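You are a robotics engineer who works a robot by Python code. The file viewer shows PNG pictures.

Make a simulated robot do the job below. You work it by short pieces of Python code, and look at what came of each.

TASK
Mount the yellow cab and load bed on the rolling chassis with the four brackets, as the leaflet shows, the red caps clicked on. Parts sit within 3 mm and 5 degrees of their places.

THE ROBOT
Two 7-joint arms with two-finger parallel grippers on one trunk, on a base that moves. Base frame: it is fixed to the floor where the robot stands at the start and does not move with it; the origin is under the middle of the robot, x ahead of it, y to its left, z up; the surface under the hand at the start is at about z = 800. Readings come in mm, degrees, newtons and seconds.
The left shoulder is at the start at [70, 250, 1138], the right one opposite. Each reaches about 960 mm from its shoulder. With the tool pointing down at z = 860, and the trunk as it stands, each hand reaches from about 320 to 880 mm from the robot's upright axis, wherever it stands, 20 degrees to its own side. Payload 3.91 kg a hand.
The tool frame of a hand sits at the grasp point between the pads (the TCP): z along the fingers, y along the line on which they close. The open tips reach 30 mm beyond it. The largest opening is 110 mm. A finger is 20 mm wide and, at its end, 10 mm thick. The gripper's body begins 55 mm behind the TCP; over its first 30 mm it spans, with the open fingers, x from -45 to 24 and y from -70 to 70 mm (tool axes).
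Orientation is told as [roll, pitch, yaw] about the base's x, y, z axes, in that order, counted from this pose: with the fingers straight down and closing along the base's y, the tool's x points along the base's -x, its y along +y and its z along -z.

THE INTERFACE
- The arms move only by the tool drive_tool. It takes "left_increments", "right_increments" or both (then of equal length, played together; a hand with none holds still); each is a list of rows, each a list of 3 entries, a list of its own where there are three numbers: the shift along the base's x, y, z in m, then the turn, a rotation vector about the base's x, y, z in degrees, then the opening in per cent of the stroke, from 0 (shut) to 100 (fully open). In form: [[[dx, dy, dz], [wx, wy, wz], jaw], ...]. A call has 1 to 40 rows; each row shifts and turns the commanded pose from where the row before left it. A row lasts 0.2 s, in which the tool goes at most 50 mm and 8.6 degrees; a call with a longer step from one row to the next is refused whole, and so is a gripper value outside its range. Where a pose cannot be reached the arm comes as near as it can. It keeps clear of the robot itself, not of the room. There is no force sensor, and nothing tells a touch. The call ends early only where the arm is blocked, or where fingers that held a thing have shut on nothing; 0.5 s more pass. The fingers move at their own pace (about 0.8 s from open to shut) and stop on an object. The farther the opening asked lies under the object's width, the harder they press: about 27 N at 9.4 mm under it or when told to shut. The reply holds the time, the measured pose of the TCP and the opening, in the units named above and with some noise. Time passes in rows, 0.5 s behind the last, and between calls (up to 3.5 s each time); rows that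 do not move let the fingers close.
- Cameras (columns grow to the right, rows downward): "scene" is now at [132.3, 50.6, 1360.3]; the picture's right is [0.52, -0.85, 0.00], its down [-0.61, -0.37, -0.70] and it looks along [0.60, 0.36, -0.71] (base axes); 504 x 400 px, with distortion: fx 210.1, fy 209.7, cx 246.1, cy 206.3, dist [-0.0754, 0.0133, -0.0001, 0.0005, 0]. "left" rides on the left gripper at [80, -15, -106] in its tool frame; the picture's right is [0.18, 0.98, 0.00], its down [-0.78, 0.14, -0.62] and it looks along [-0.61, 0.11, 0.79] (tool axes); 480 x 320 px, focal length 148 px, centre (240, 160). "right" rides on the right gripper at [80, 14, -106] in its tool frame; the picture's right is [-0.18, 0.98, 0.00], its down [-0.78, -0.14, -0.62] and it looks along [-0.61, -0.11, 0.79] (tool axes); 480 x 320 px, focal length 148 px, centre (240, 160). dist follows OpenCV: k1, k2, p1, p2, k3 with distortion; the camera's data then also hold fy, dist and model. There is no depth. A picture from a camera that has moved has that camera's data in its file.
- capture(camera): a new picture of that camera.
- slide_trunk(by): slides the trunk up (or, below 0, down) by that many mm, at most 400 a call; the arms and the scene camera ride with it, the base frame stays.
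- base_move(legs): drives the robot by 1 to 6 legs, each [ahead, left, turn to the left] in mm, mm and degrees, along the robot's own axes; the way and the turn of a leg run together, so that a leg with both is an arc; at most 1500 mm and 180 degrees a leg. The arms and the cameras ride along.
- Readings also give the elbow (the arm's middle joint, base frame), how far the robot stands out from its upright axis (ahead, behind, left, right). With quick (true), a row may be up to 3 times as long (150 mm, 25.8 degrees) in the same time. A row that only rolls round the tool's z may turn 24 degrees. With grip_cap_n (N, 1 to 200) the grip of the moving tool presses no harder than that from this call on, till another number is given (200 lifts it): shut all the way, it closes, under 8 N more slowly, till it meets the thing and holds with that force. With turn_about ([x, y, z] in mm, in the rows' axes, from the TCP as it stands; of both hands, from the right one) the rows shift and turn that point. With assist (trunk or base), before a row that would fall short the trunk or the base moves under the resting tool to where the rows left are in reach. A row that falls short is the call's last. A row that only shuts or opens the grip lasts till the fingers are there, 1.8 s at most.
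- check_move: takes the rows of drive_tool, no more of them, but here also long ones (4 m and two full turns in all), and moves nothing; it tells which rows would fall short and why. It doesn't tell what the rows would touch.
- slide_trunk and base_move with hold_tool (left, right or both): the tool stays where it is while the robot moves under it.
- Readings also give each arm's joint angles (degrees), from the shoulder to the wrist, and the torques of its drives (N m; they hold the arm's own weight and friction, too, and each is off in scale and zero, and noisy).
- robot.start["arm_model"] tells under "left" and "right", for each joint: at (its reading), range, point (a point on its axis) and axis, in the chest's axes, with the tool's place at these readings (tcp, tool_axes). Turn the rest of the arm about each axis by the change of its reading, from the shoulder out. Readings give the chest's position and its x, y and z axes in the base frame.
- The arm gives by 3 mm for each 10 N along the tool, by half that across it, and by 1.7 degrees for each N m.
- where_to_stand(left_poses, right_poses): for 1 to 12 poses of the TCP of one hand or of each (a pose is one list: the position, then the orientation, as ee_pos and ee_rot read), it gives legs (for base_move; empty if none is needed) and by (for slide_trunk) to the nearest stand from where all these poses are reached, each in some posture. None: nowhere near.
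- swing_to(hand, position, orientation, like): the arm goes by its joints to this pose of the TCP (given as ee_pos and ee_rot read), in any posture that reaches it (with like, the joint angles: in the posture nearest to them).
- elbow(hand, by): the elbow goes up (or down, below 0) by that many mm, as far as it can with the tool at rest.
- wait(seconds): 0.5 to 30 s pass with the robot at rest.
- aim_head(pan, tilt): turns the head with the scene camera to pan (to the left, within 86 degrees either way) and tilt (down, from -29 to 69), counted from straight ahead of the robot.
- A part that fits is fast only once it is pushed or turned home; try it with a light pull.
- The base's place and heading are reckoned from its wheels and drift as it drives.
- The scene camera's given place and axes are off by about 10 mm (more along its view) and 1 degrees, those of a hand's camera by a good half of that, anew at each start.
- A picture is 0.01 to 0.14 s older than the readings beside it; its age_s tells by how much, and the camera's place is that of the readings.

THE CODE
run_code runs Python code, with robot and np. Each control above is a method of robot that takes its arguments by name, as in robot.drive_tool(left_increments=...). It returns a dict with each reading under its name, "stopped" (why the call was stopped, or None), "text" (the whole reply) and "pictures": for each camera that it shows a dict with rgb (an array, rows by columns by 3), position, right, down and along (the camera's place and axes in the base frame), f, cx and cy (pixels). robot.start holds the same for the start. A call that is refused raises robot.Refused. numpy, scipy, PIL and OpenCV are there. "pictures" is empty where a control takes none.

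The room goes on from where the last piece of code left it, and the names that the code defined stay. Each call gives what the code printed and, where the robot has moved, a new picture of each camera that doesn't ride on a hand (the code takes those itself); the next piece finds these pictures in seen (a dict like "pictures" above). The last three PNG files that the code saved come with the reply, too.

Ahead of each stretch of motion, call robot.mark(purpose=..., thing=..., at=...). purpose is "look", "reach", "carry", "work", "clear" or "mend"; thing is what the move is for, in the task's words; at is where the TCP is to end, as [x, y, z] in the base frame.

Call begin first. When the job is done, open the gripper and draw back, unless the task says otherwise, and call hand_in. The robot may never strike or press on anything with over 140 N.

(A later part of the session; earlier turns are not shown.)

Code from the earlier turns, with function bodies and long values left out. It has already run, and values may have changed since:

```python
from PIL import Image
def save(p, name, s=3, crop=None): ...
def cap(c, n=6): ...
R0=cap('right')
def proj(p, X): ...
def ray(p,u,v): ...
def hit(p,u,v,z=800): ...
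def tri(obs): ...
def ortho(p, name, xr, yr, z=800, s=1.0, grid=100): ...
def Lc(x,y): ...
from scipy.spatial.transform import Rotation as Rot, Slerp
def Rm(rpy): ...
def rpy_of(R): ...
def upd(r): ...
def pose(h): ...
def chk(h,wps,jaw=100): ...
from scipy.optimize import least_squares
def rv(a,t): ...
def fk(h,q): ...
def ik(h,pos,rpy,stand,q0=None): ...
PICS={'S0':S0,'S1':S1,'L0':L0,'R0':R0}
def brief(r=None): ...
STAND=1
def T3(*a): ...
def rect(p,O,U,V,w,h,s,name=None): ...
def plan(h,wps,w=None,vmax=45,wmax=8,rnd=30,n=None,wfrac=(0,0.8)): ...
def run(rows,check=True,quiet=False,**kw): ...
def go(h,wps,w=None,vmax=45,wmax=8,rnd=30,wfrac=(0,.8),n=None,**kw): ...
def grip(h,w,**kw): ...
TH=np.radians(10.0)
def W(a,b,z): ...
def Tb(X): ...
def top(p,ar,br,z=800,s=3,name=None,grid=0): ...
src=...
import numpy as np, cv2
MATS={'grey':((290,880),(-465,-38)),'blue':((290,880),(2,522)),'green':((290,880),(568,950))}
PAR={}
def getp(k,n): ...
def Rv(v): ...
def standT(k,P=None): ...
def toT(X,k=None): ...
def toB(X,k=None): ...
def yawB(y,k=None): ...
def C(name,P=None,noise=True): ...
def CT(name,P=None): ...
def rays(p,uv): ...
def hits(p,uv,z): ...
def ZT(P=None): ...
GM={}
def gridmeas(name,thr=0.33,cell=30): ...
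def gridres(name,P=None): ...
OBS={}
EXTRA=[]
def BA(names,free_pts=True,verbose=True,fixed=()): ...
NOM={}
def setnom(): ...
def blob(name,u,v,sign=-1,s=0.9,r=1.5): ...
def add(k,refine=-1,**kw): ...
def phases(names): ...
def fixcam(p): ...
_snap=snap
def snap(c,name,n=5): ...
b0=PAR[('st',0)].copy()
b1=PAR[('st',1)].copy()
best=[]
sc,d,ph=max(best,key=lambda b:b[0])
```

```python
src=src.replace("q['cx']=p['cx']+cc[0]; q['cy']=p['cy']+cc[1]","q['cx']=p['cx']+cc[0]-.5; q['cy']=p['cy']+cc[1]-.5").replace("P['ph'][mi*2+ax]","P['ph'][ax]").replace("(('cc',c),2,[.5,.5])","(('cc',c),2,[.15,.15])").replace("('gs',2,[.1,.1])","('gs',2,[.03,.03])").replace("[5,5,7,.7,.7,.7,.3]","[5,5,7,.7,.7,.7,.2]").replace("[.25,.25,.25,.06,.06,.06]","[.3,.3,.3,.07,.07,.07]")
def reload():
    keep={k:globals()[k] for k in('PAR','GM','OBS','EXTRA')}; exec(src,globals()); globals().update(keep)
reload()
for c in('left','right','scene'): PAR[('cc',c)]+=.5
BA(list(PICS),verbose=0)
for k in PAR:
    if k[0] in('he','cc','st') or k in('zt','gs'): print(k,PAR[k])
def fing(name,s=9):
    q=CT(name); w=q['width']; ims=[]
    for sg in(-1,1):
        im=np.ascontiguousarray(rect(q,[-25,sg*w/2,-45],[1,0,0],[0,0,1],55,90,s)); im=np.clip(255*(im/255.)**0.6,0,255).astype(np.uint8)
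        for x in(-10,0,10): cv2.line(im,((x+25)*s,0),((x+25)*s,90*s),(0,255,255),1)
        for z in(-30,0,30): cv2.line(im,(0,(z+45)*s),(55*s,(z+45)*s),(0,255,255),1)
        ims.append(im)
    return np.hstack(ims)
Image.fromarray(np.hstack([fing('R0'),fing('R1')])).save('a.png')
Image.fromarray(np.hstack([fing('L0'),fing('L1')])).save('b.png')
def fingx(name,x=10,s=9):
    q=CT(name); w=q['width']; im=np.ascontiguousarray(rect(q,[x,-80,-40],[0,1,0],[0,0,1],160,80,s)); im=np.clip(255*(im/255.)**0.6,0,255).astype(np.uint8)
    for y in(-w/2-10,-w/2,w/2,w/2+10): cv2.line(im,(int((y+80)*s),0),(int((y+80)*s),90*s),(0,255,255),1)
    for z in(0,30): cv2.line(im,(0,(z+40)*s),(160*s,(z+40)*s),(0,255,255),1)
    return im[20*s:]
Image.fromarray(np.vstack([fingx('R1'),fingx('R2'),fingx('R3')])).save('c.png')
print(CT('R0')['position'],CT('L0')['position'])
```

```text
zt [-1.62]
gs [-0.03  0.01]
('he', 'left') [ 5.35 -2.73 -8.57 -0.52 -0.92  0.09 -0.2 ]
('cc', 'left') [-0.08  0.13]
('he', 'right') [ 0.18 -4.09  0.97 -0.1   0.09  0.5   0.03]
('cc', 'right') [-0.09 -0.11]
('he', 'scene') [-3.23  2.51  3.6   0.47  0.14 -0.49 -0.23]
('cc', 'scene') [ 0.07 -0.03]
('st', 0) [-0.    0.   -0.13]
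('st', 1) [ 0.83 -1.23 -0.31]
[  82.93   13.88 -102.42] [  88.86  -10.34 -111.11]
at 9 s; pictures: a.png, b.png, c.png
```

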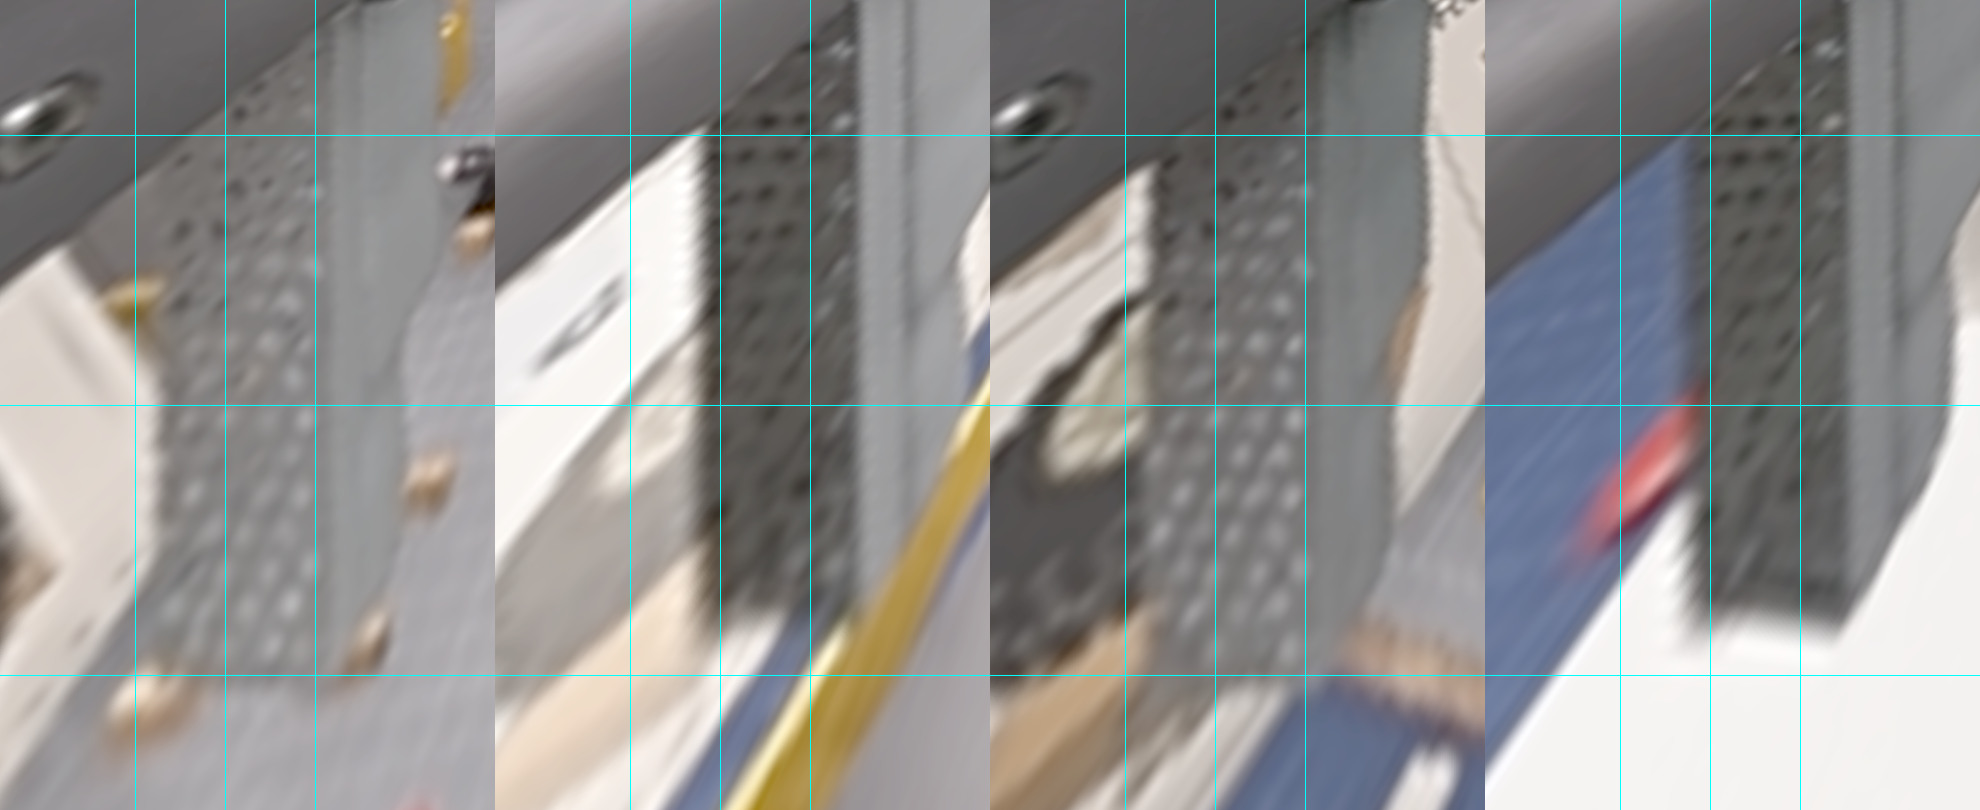

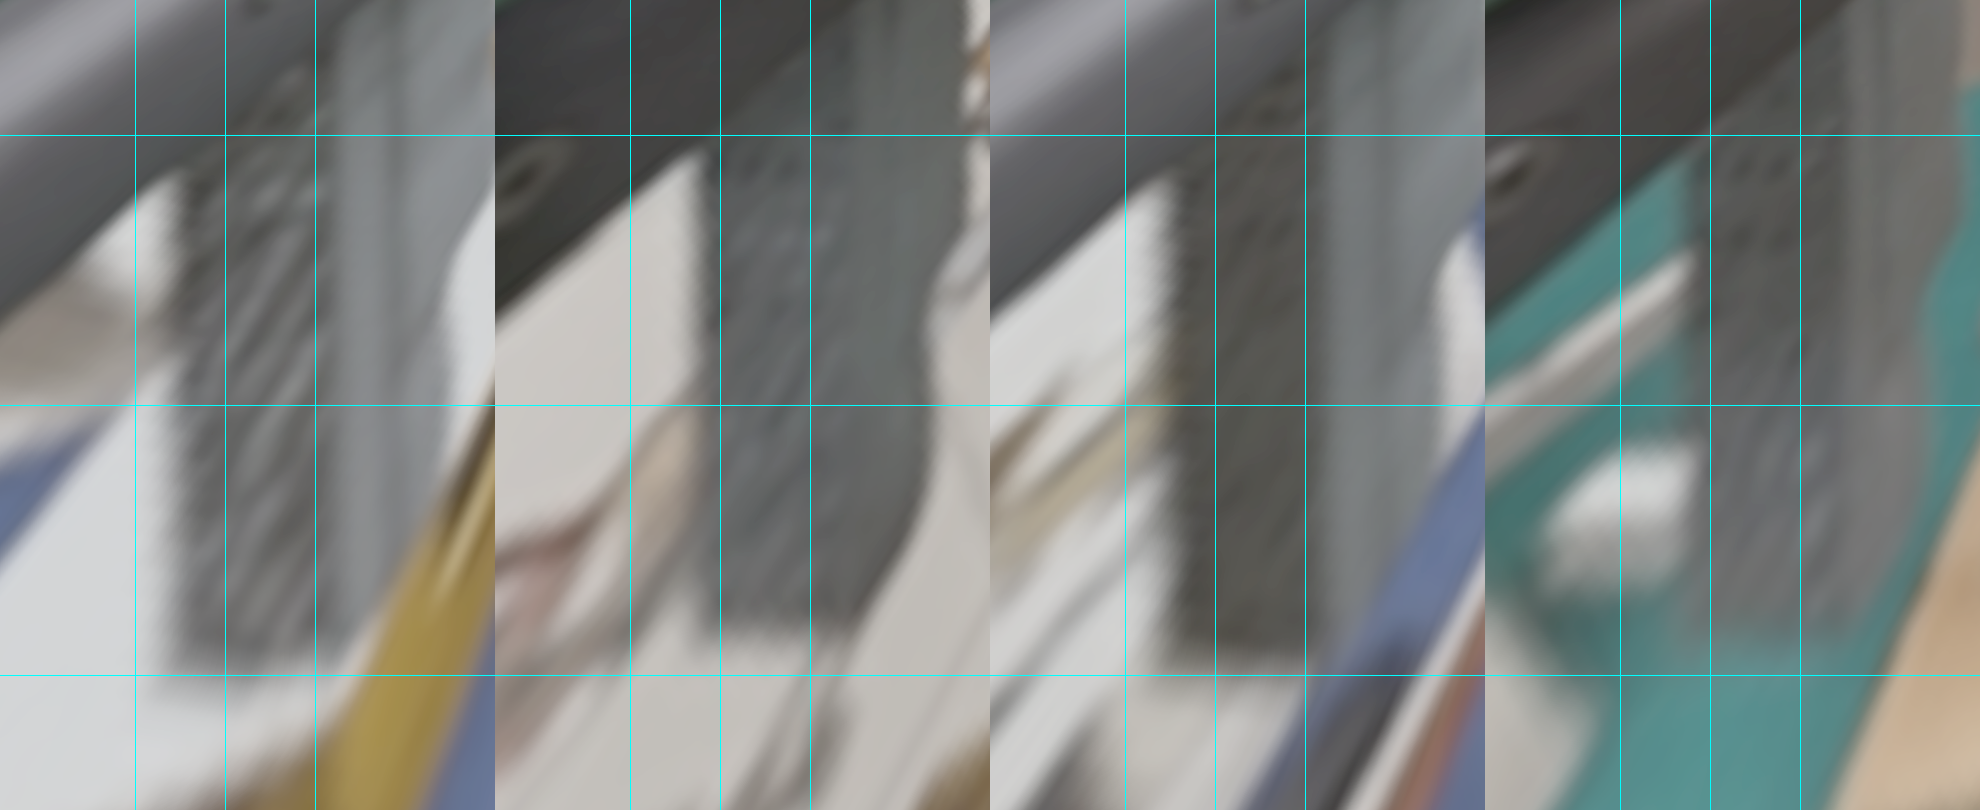

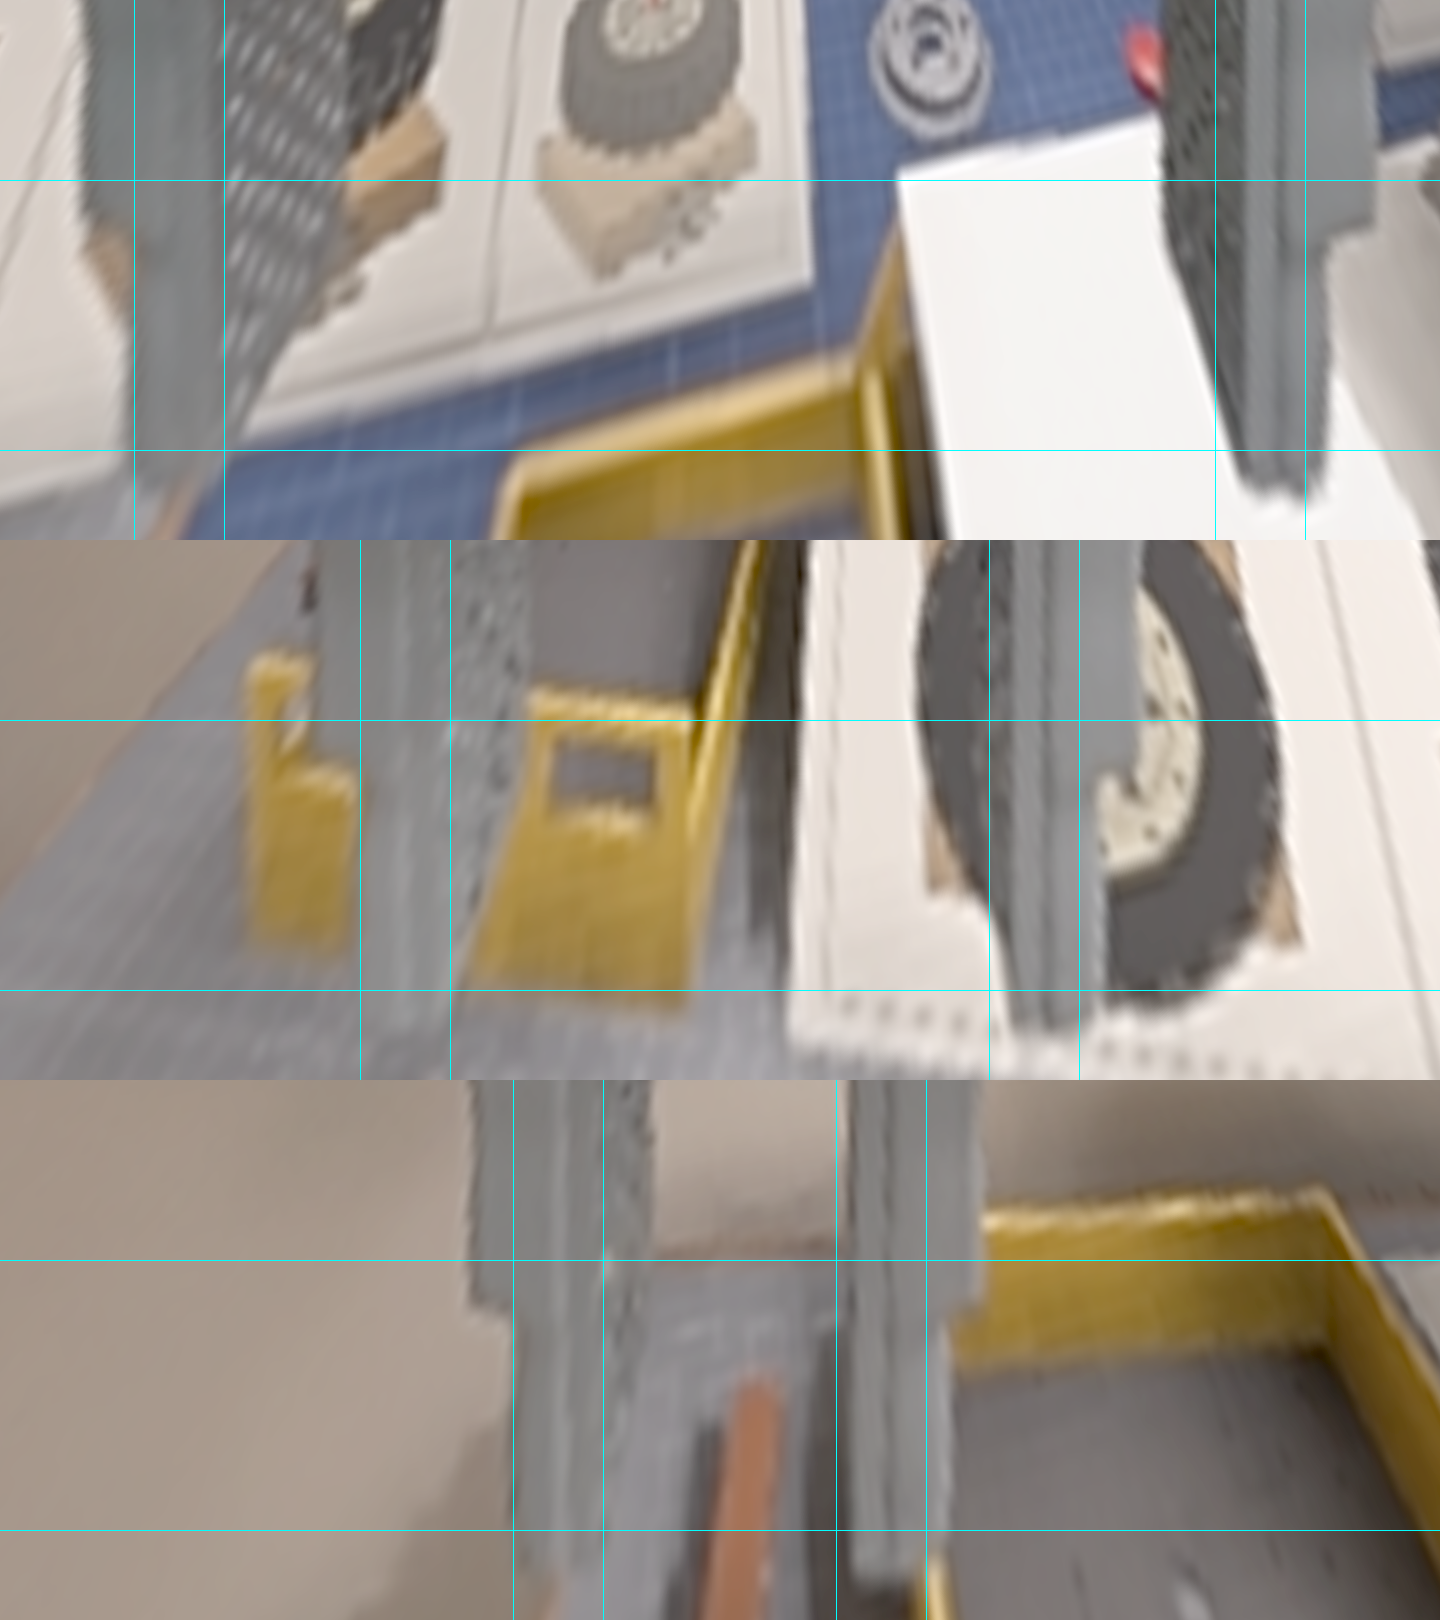

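```python
FO={}
for cam,nme,vals in [('right','R0',{-1:(-7.2,11.7,31.4),1:(-2.2,15.6,23.9)}),('left','L0',{-1:(-5.2,12.4,28.7),1:(-2.2,15.2,26.1)})]:
    q=CT(nme); FO[cam]=(nme,{sg:proj(q,np.array([[v[0],sg*55,0],[v[1],sg*55,0],[(v[0]+v[1])/2,sg*55,v[2]]])) for sg,v in vals.items()})
def fres(P,cam):
    nme,d=FO[cam]; q=CT(nme,P); fp=P['fing']; out=[]
    for sg,uv in d.items():
        D=rays(q,uv); X=q['position']+D*((sg*(55+fp[2])-q['position'][1])/D[:,1])[:,None]
        out+=[(X[0,0]+9.5+fp[0])/.4,(X[1,0]-9.5-fp[0])/.4,(X[2,2]-30-fp[1])/.7]
    return np.array(out)
EXTRA.clear()
EXTRA.append({'keys':[('fing',3,[1,.4,.3])],'dep':['fing',('he','right'),('cc','right')],'fun':lambda P:fres(P,'right')})
EXTRA.append({'dep':['fing',('he','left'),('cc','left')],'fun':lambda P:fres(P,'left')})
def show():
    for k in PAR:
        if k[0] in('he','st') or k in('zt','gs','fing','ph'): print(k,PAR[k])
    print(fres(PAR,'right'),fres(PAR,'left'),CT('R0')['position'],CT('L0')['position'])
BA(list(PICS),verbose=0); show()
Image.fromarray(np.vstack([fingx('R1'),fingx('R2'),fingx('R3')])).save('c.png')
def view(name,X,half,s,out=None,gamma=1,marks=()):
    """crop of the raw picture round the point X (table frame); returns origin"""
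    q=C(name); u,v=proj(q,np.array(X,float)); u0,v0=int(round(u-half)),int(round(v-half))
    im=np.array(Image.fromarray(q['rgb']).crop((u0,v0,u0+2*half,v0+2*half)).resize((2*half*s,2*half*s),Image.BICUBIC))
    im=np.clip(255*(im/255.)**gamma,0,255).astype(np.uint8)
    for L in marks:
        uv=(proj(q,np.array(L,float).reshape(-1,3))-[u0,v0]+.5)*s-.5
        if len(uv)==1: cv2.circle(im,tuple(int(round(a)) for a in uv[0]),2,(0,255,0),-1)
        else: cv2.polylines(im,[np.round(uv).astype(np.int32)],False,(0,255,0),1)
    cv2.putText(im,'%s %d,%d x%d'%(name,u0,v0,s),(3,14),0,.5,(255,255,0),1)
    if out: Image.fromarray(im).save(out)
    return im
Image.fromarray(np.hstack([view(n_,[800,-440,815],20,16,gamma=.7) for n_ in('S0','S1','S4')])).save('a.png')
for z in (810,815,820): print(z,hits(C('R3'),np.array([[525,130],[632,118],[703,778],[788,762],[668,495],[668,520]])/14+[189.5,89.5],z))
```

```text
ph [ 5.94 -2.67 -0.    0.   -0.   -0.  ]
zt [-2.48]
gs [-0.04 -0.01]
('he', 'left') [ 3.87 -0.01 -4.52 -0.44 -0.98  0.17 -0.38]
('he', 'right') [-0.44 -1.84  3.77 -0.08  0.04  0.55 -0.  ]
('he', 'scene') [-2.52  0.73  6.14  0.48  0.18 -0.43 -0.24]
('st', 0) [ 0.    0.   -0.03]
('st', 1) [ 0.52 -1.91 -0.25]
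fing [-0.44 -0.02  0.46]
[-0.45  0.84  0.81 -0.41  0.82  0.3 ] [ 0.51 -1.32 -1.56  1.01  0.15  0.38] [  79.59   12.65 -101.6 ] [  84.03  -10.97 -109.59]
810 [[ 767.08 -455.79  810.  ]
 [ 767.53 -441.71  810.  ]
 [ 869.5  -446.31  810.  ]
 [ 868.41 -432.46  810.  ]
 [ 820.39 -444.76  810.  ]
 [ 824.3  -445.34  810.  ]]
815 [[ 765.72 -455.22  815.  ]
 [ 766.16 -441.4   815.  ]
 [ 866.32 -445.91  815.  ]
 [ 865.25 -432.31  815.  ]
 [ 818.08 -444.39  815.  ]
 [ 821.92 -444.95  815.  ]]
820 [[ 764.36 -454.65  820.  ]
 [ 764.79 -441.08  820.  ]
 [ 863.14 -445.52  820.  ]
 [ 862.09 -432.16  820.  ]
 [ 815.77 -444.02  820.  ]
 [ 819.54 -444.57  820.  ]]
at 9 s; pictures: c.png, a.png
```

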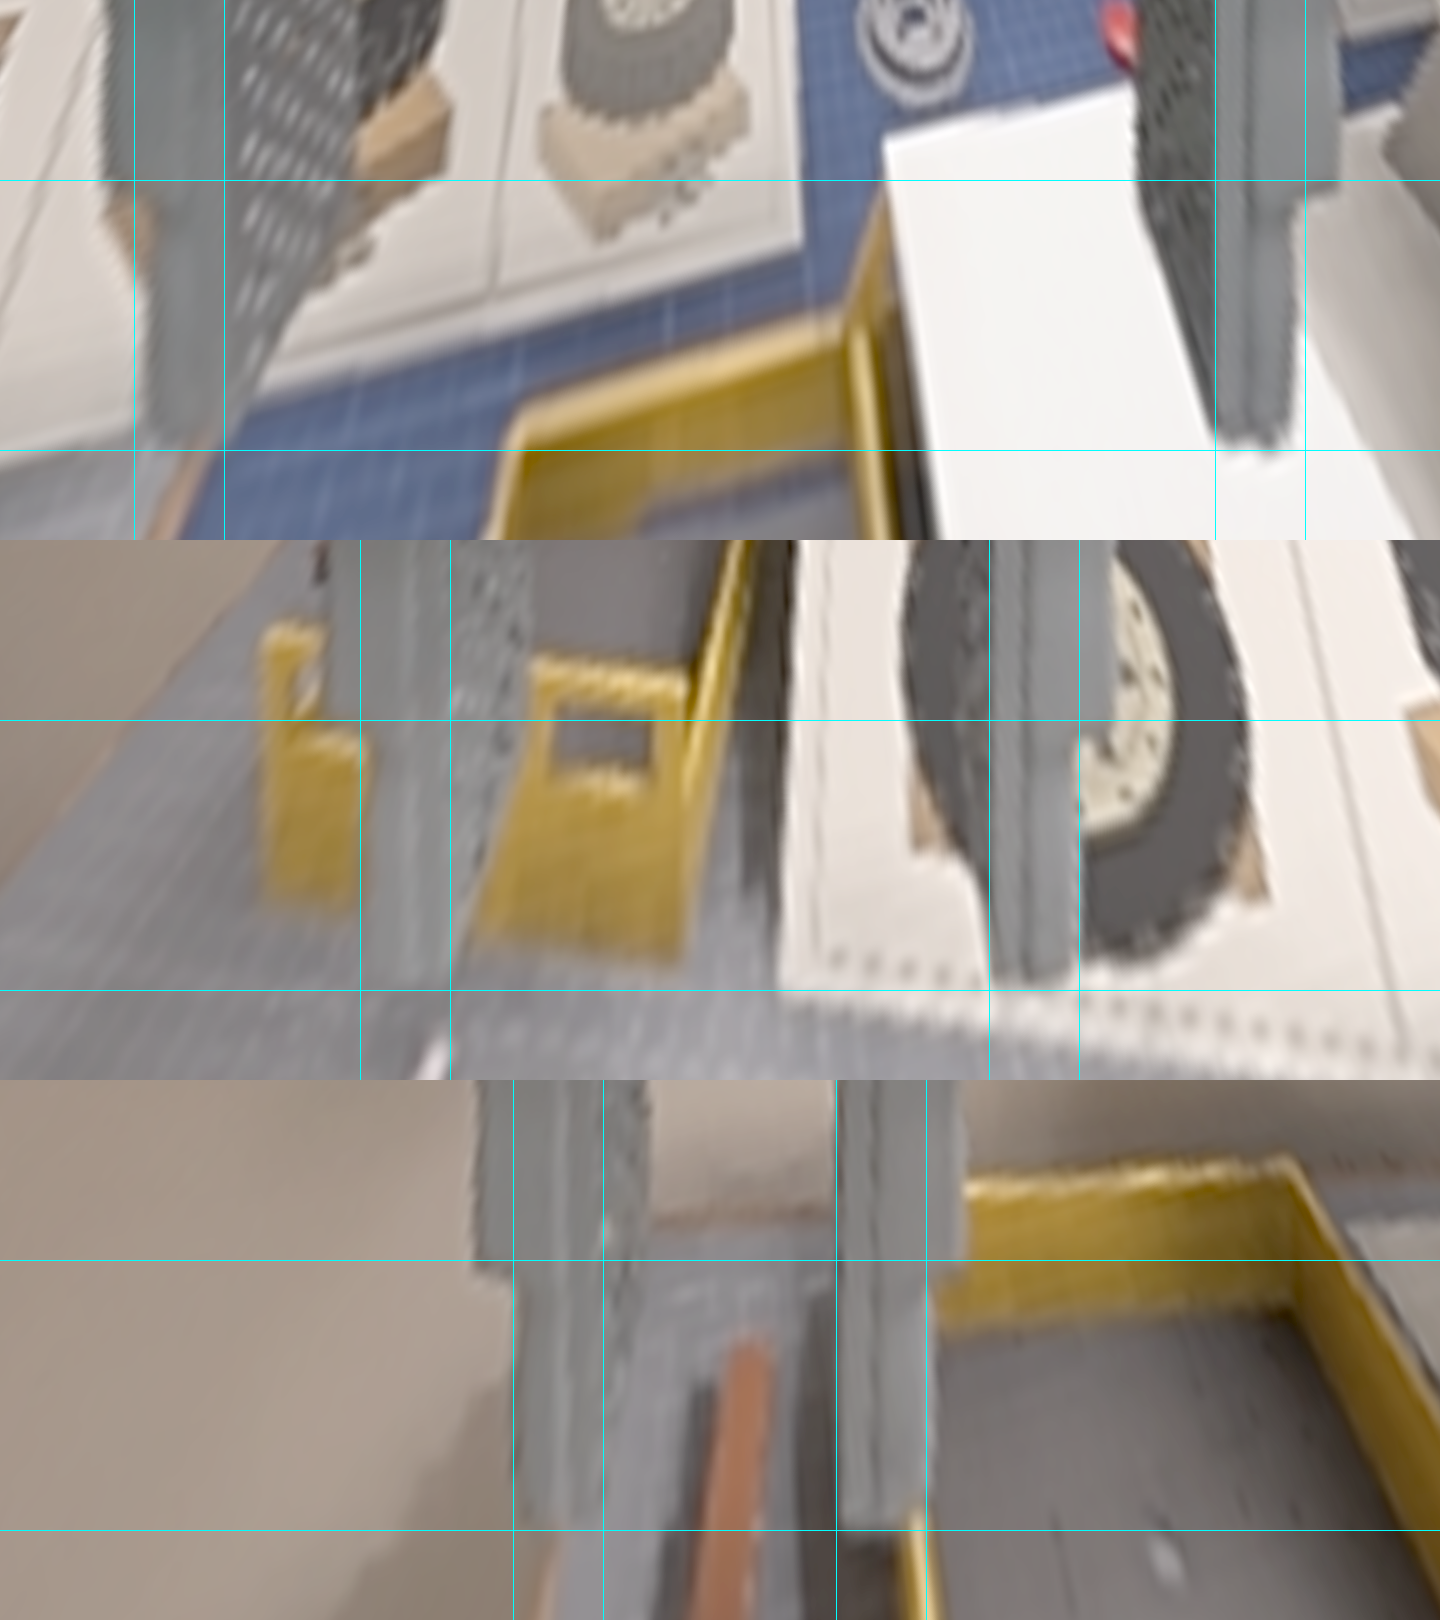

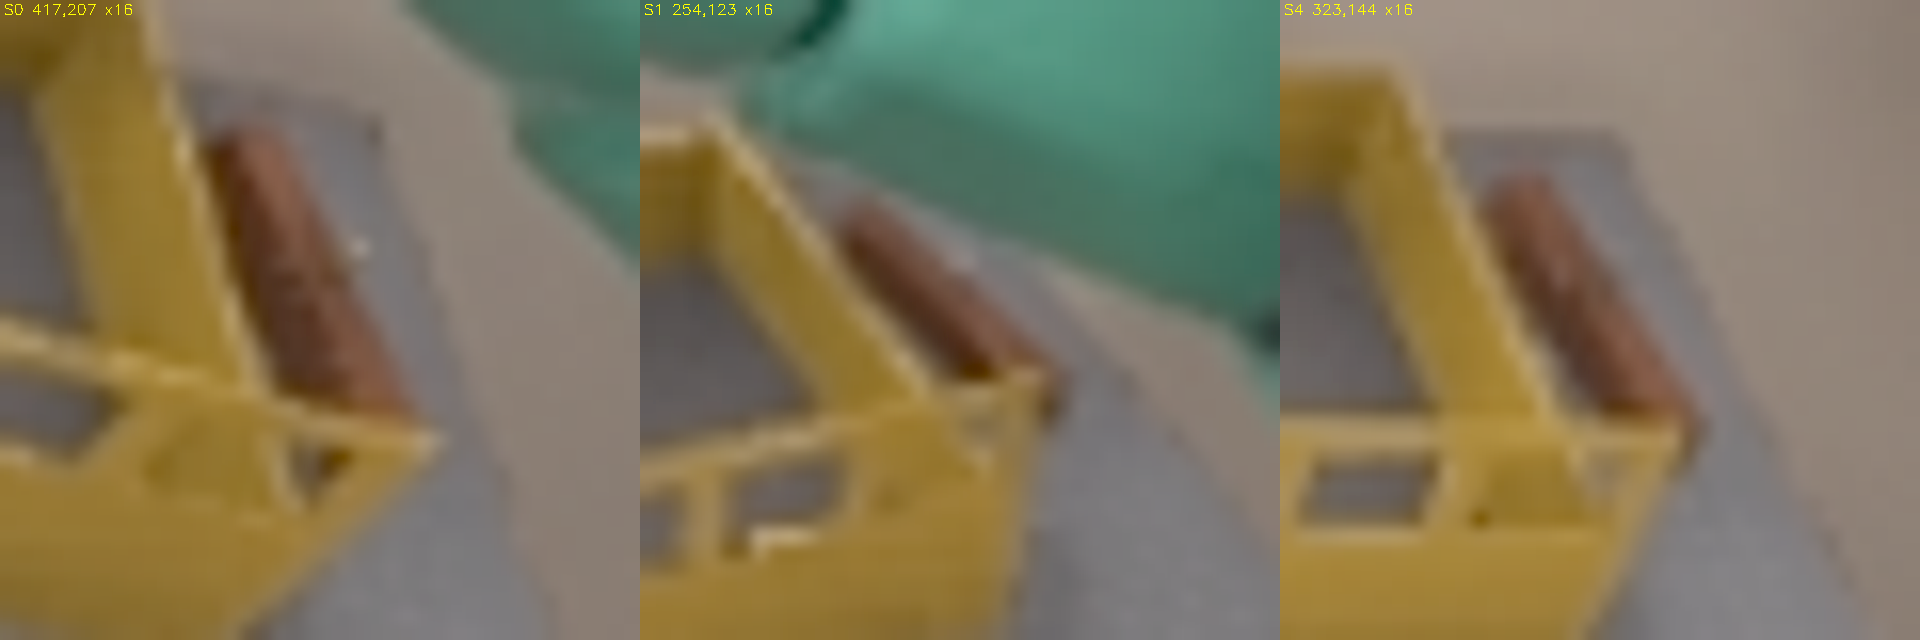

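```python
def TV(*a):
    return tri([(C(n_),u0+x/s-.5,v0+y/s-.5) for n_,u0,v0,s,x,y in a])
print(TV(('S0',417,207,16,255,125),('S4',323,144,16,245,175),('S1',254,123,16,228,200),('R3',190,90,14,746,772)))
print(TV(('S0',417,207,16,358,248),('S1',254,123,16,322,262),('R3',190,90,14,668,520)))
def gt(h,wps,**kw):
    """waypoints in the table frame: (a,b,z,yaw) or (a,b,z,[r,p,yaw])"""
    return go(h,cv(wps),**kw)
def cv(wps): return [(toB(w[:3]),yawB(w[3]) if np.isscalar(w[3]) else [w[3][0],w[3][1],yawB(w[3][2])]) for w in wps]
def tp(h):
    p,r=pose(h); return np.r_[toT(p),r[0],r[1],r[2]-yawB(0)]
def look(c,name,out=None,fit=True):
    snap(c,name)
    if fit:
        gridmeas(name); fitpic(name); gridmeas(name); fitpic(name,True)
    if out: save(PICS[name],out,3)
def fitpic(name,verbose=False):
    if len(GM[name])<4: print(name,'few grid cells'); return
    sig=np.array([.3,.3,.3,.07,.07,.07] if PICS[name]['cam']!='scene' else [.7,.7,.7,.12,.12,.12])
    def f(x):
        P=dict(PAR); P[('pic',name)]=x; r=gridres(name,P)/.35; return np.r_[np.sign(r)*np.sqrt(4*np.log1p(r*r/4))*.7,x/sig]
    PAR[('pic',name)]=least_squares(f,PAR.get(('pic',name),np.zeros(6)),diff_step=None).x
    if verbose: r=gridres(name); print(name,PAR[('pic',name)],'n',len(r),'med %.2f'%np.median(abs(r)),'out',(abs(r)>1.5).sum())
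robot.mark(purpose='reach',thing='brown bracket',at=list(toB([813.6,-443.4,833])))
gt('right',[(813.6,-443.4,885,5.3)],vmax=35); print(tp('right'))
look('right','R4','a.png')
Image.fromarray(np.hstack([view('R4',[800,-443,820],55,9,gamma=.7),view('R3',[800,-443,820],33,15,gamma=.7)])).save('b.png')
```

```text
(array([ 865.72, -440.41,  813.14]), [array([0.1, 0.1]), array([-0. , -0.1]), array([-0.4, -0.2]), array([-0.7, -0.6])])
(array([ 817.35, -445.2 ,  822.78]), [array([-0.1,  0.2]), array([-0.3, -0.3]), array([-0.5, -0.4])])
t 10.2 stopped None chest [54.0, -33.8, 1138.4]
  right [878.9, -290.2, 885.6] [0.1, -0.3, 15.5] w 25.8 q [80.9, 54.4, -83.8, 63.2, -94.2, 86.0, -166.5] elb [538.7, -454.0, 1101.3] tq [24.95, 2.49, 7.71, 0.34, -0.26, 0.1, -0.09]
[ 812.91 -442.11  885.6     0.1    -0.3     5.25]
R4 few grid cells
R4 few grid cells
at 10 s; pictures: scene, a.png, b.png
```

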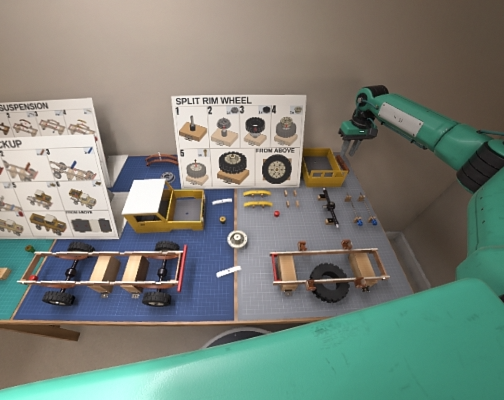

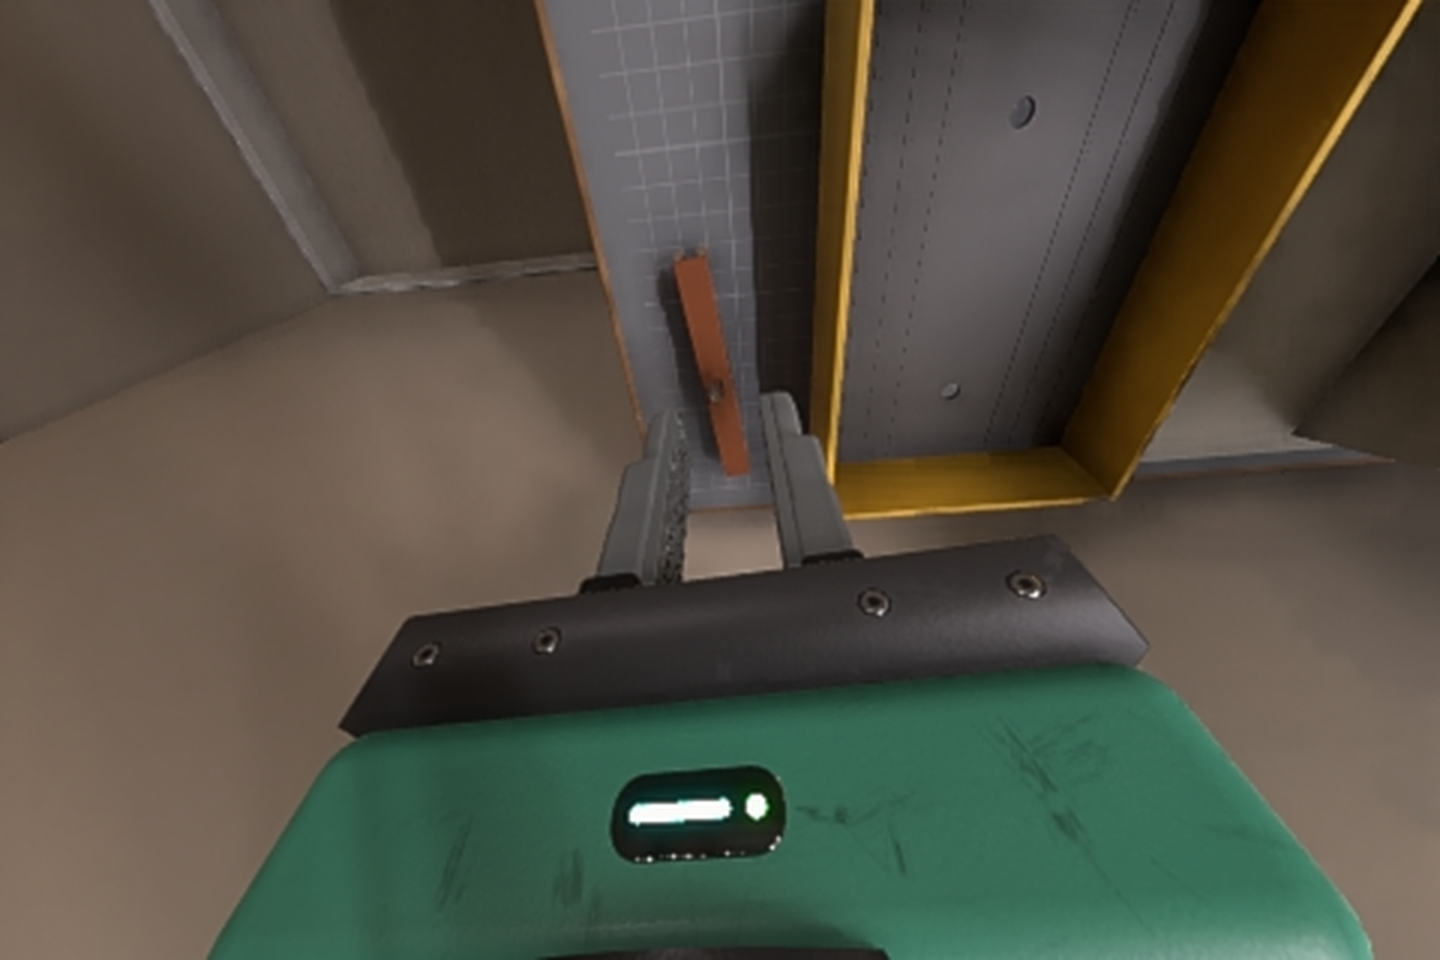

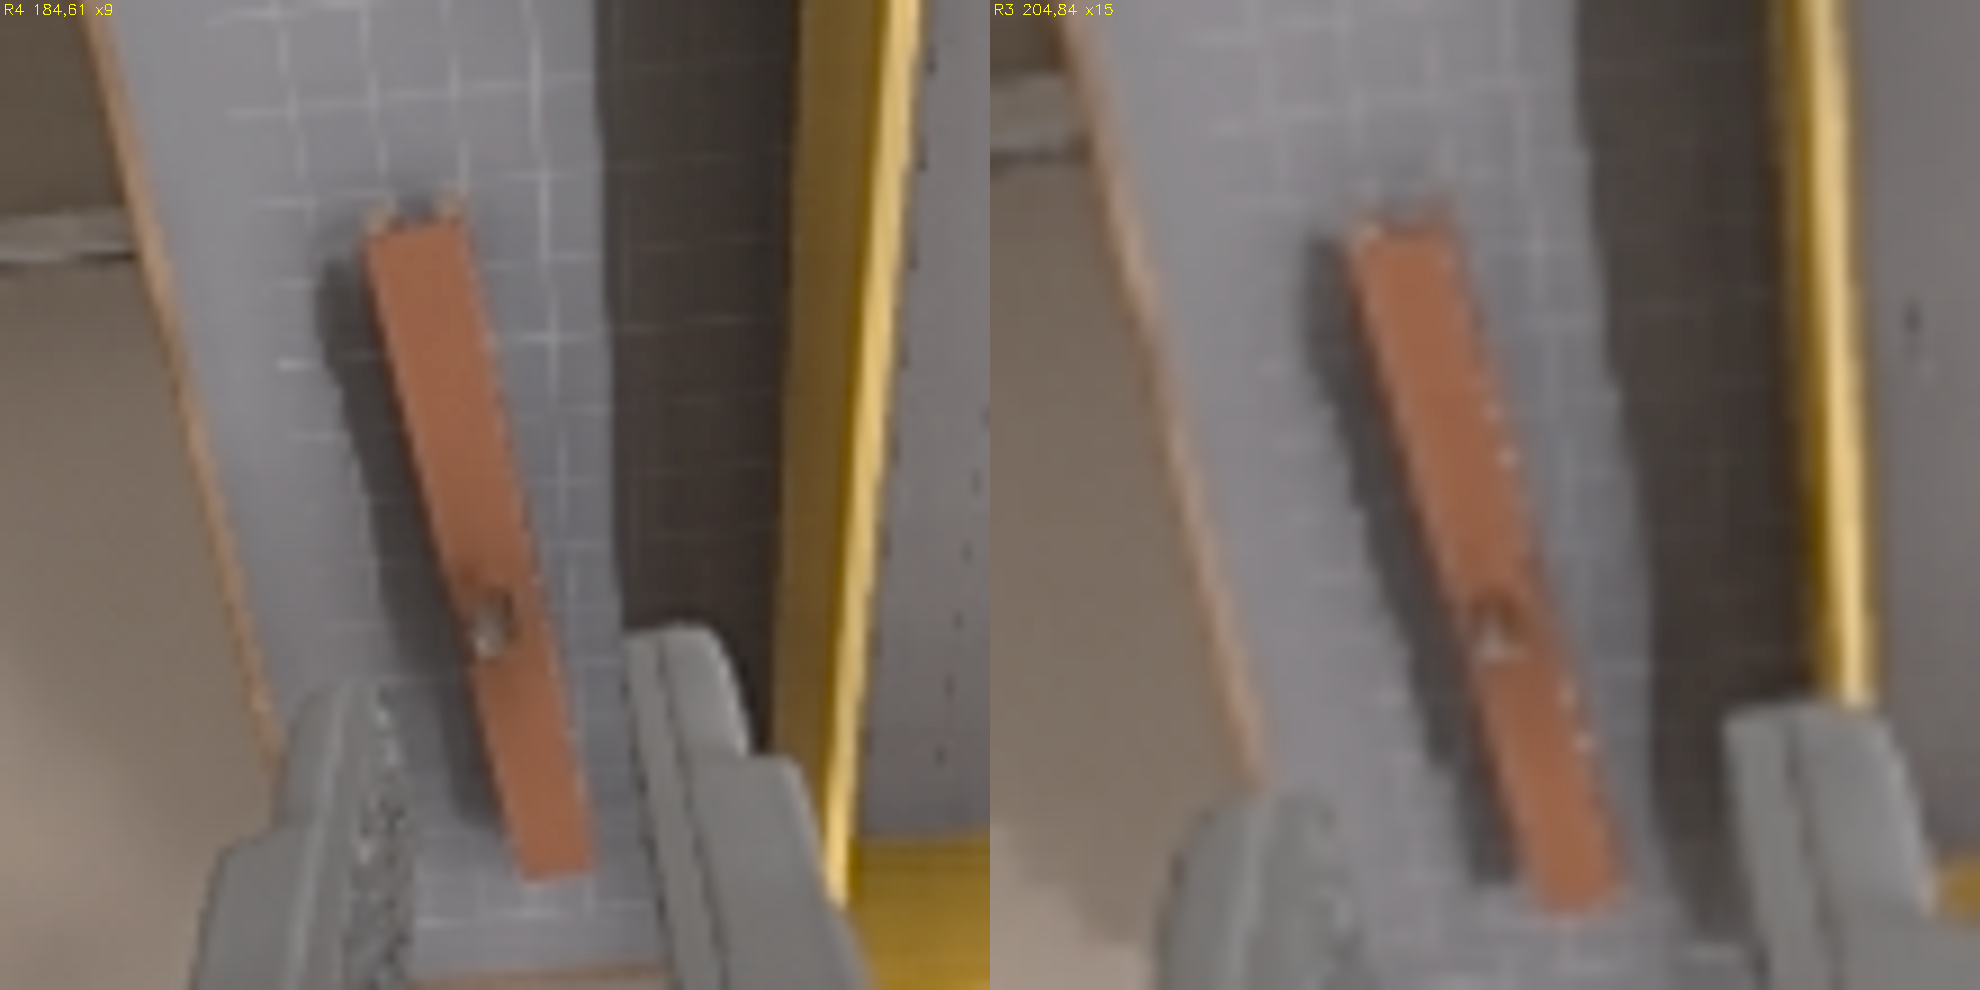

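```python
cs=[]
for a,b in [((362,232),(1342,235)),((462,218),(1455,222)),((527,884),(1537,917)),((600,872),(1627,902)),((487,637),(1494,645))]:
    X=TV(('R4',184,61,9,*a),('R3',204,84,15,b[0]-990,b[1])); print(X); cs.append(X[0])
def H(name,u0,v0,s,pts,z): return hits(C(name),np.array(pts,float)/s+[u0-.5,v0-.5],z)
for z in (811,813,815): X=H('R4',184,61,9,[(362,232),(462,218),(527,884),(600,872)],z); print(z,X.mean(0),X[2:].mean(0)-X[:2].mean(0),X[1]-X[0],X[3]-X[2])
print(H('R4',184,61,9,[(372,198),(462,186)],797.5))
# finer grid measurement with a comb filter
src2='''
def gridmeas(name,thr=0.33,cell=30):
    p=C(name); H,Wd=p['rgb'].shape[:2]; uv=np.stack(np.meshgrid(np.arange(Wd),np.arange(H)),-1).astype(float)
    X=hits(p,uv,ZT()); ok=rays(p,uv)[...,2]<-0.1
    res=np.stack([np.hypot(*np.gradient(X[...,k])) for k in (0,1)],-1)
    rgb=p['rgb'].astype(np.float32); g=rgb.mean(2); bl=cv2.GaussianBlur(g,(0,0),2.5); hp=g/(bl+1)-1; hp-=cv2.GaussianBlur(hp,(0,0),3.0)
    cb=cv2.GaussianBlur(rgb,(0,0),0.8); ch=cb/(cb.sum(2,keepdims=True)+1)
    out=[]; offs=np.arange(-5,5,.05)
    for mi,(m,(ar,br)) in enumerate(MATS.items()):
        col={'grey':(abs(ch[...,0]-.33)<.018)&(ch[...,2]>.325)&(ch[...,2]<.37)&(g>60)&(g<190),'blue':(ch[...,2]>.40)&(ch[...,1]>.26),'green':(ch[...,0]<.27)&(ch[...,1]>.36)}[m]
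        mk=ok&col&(X[...,0]>ar[0])&(X[...,0]<ar[1])&(X[...,1]>br[0])&(X[...,1]<br[1])&(hp>-0.14)&(hp<0.5)
        mk=cv2.erode(mk.astype(np.uint8),np.ones((5,5),np.uint8))>0
        if mk.sum()<50: continue
        Xm=X[mk]; hm=hp[mk]; rm=res[mk]
        cid=(Xm[:,0]//cell).astype(int)*1000+(Xm[:,1]//cell).astype(int)
        for c in np.unique(cid):
            s=cid==c
            if s.sum()<60: continue
            x=Xm[s]; h=hm[s]-hm[s].mean()
            for ax in (0,1):
                if x[:,ax].std()<5: continue
                sg=np.hypot(.25,rm[s,ax].mean()*(1.0 if p['cam']=='left' else .6))
                Tm=sum(np.exp(-.5*(2*np.pi*k*sg/10)**2)*np.cos(2*np.pi*k*(x[:,ax][None]-offs[:,None])/10) for k in range(1,7) if k==1 or k*sg<3.5)
                Tm=Tm-Tm.mean(1,keepdims=True); cc=Tm@h/np.linalg.norm(Tm,axis=1)/np.linalg.norm(h); i=cc.argmax()
                if cc[i]>thr and cc[i]*np.sqrt(s.sum())>(6 if p['cam']=='left' and s.sum()>250 else 4.5) and cc[i]*h.std()>0.004:
                    xc=x.mean(0); u=proj(p,xc); out.append([u[0],u[1],mi,ax,xc[ax]-offs[i]])
    GM[name]=np.array(out).reshape(-1,5); return len(out)
'''
src+=src2; reload()
gridmeas('R4'); print(gridres('R4'),GM['R4'][:,3]); fitpic('R4',True)
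```

```text
(array([ 770.54, -457.22,  799.78]), [array([ 0.1, -0. ]), array([-0.,  0.])])
(array([ 769.78, -443.35,  802.96]), [array([0.8, 0.2]), array([-0.5, -0.1])])
(array([ 857.01, -444.  ,  827.93]), [array([-0.2,  0.1]), array([ 0.1, -0. ])])
(array([ 861.25, -432.06,  820.57]), [array([ 0.3, -0.1]), array([-0.2,  0.1])])
(array([ 826.62, -446.38,  804.99]), [array([ 0.3, -0.2]), array([-0.2,  0.2])])
811 [ 818.8  -444.15  811.  ] [101.55  11.64   0.  ] [-0.38 12.21  0.  ] [-1.32 12.33  0.  ]
813 [ 817.82 -444.07  813.  ] [100.39  11.51   0.  ] [-0.38 12.07  0.  ] [-1.3  12.19  0.  ]
815 [ 816.83 -443.99  815.  ] [99.24 11.37  0.  ] [-0.37 11.93  0.  ] [-1.29 12.05  0.  ]
[[ 767.16 -455.63  797.5 ]
 [ 766.89 -443.97  797.5 ]]
[ 0.08 -0.99  0.17  0.12 -1.04  1.4   0.46 -0.99] [0. 1. 0. 0. 1. 1. 0. 1.]
R4 [-0.16  0.27 -0.05  0.02  0.01 -0.02] n 8 med 0.48 out 1
at 10 s; pictures: none, as the robot has not moved
```

```python
gt('right',[(817.6,-444.0,831.5,6.5)],vmax=25); print(tp('right'))
look('right','R5')
grip('right',0); print(tp('right'))
look('right','R6','a.png')
Image.fromarray(np.hstack([view('R5',[800,-443,820],70,7,gamma=.7),view('R6',[800,-443,820],70,7,gamma=.7)])).save('b.png')
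```

```text
t 11.4 stopped None chest [54.1, -33.7, 1138.4]
  right [883.8, -291.5, 828.9] [-0.4, -0.1, 16.7] w 25.8 q [76.6, 52.1, -84.5, 59.2, -94.9, 81.4, -169.4] elb [544.7, -440.5, 1079.8] tq [24.51, 4.72, 6.97, 0.78, -0.27, 0.01, -0.03]
[ 817.5  -444.26  828.9    -0.4    -0.1     6.45]
R5 [ 0.18  0.4   0.06  0.01 -0.   -0.03] n 7 med 0.49 out 0
t 11.9 stopped None chest [54.0, -33.7, 1138.4]
  right [883.6, -291.4, 828.8] [-0.5, 0.0, 16.7] w 11.0 q [76.6, 52.1, -84.5, 59.1, -94.9, 81.4, -169.4] elb [547.9, -441.4, 1079.7] tq [24.89, 4.19, 7.14, 0.77, -0.18, 0.12, -0.04]
[ 817.33 -444.13  828.8    -0.5     0.      6.45]
R6 [ 0.25  0.42  0.07  0.01 -0.   -0.03] n 8 med 0.37 out 0
at 12 s; pictures: scene, a.png, b.png
```

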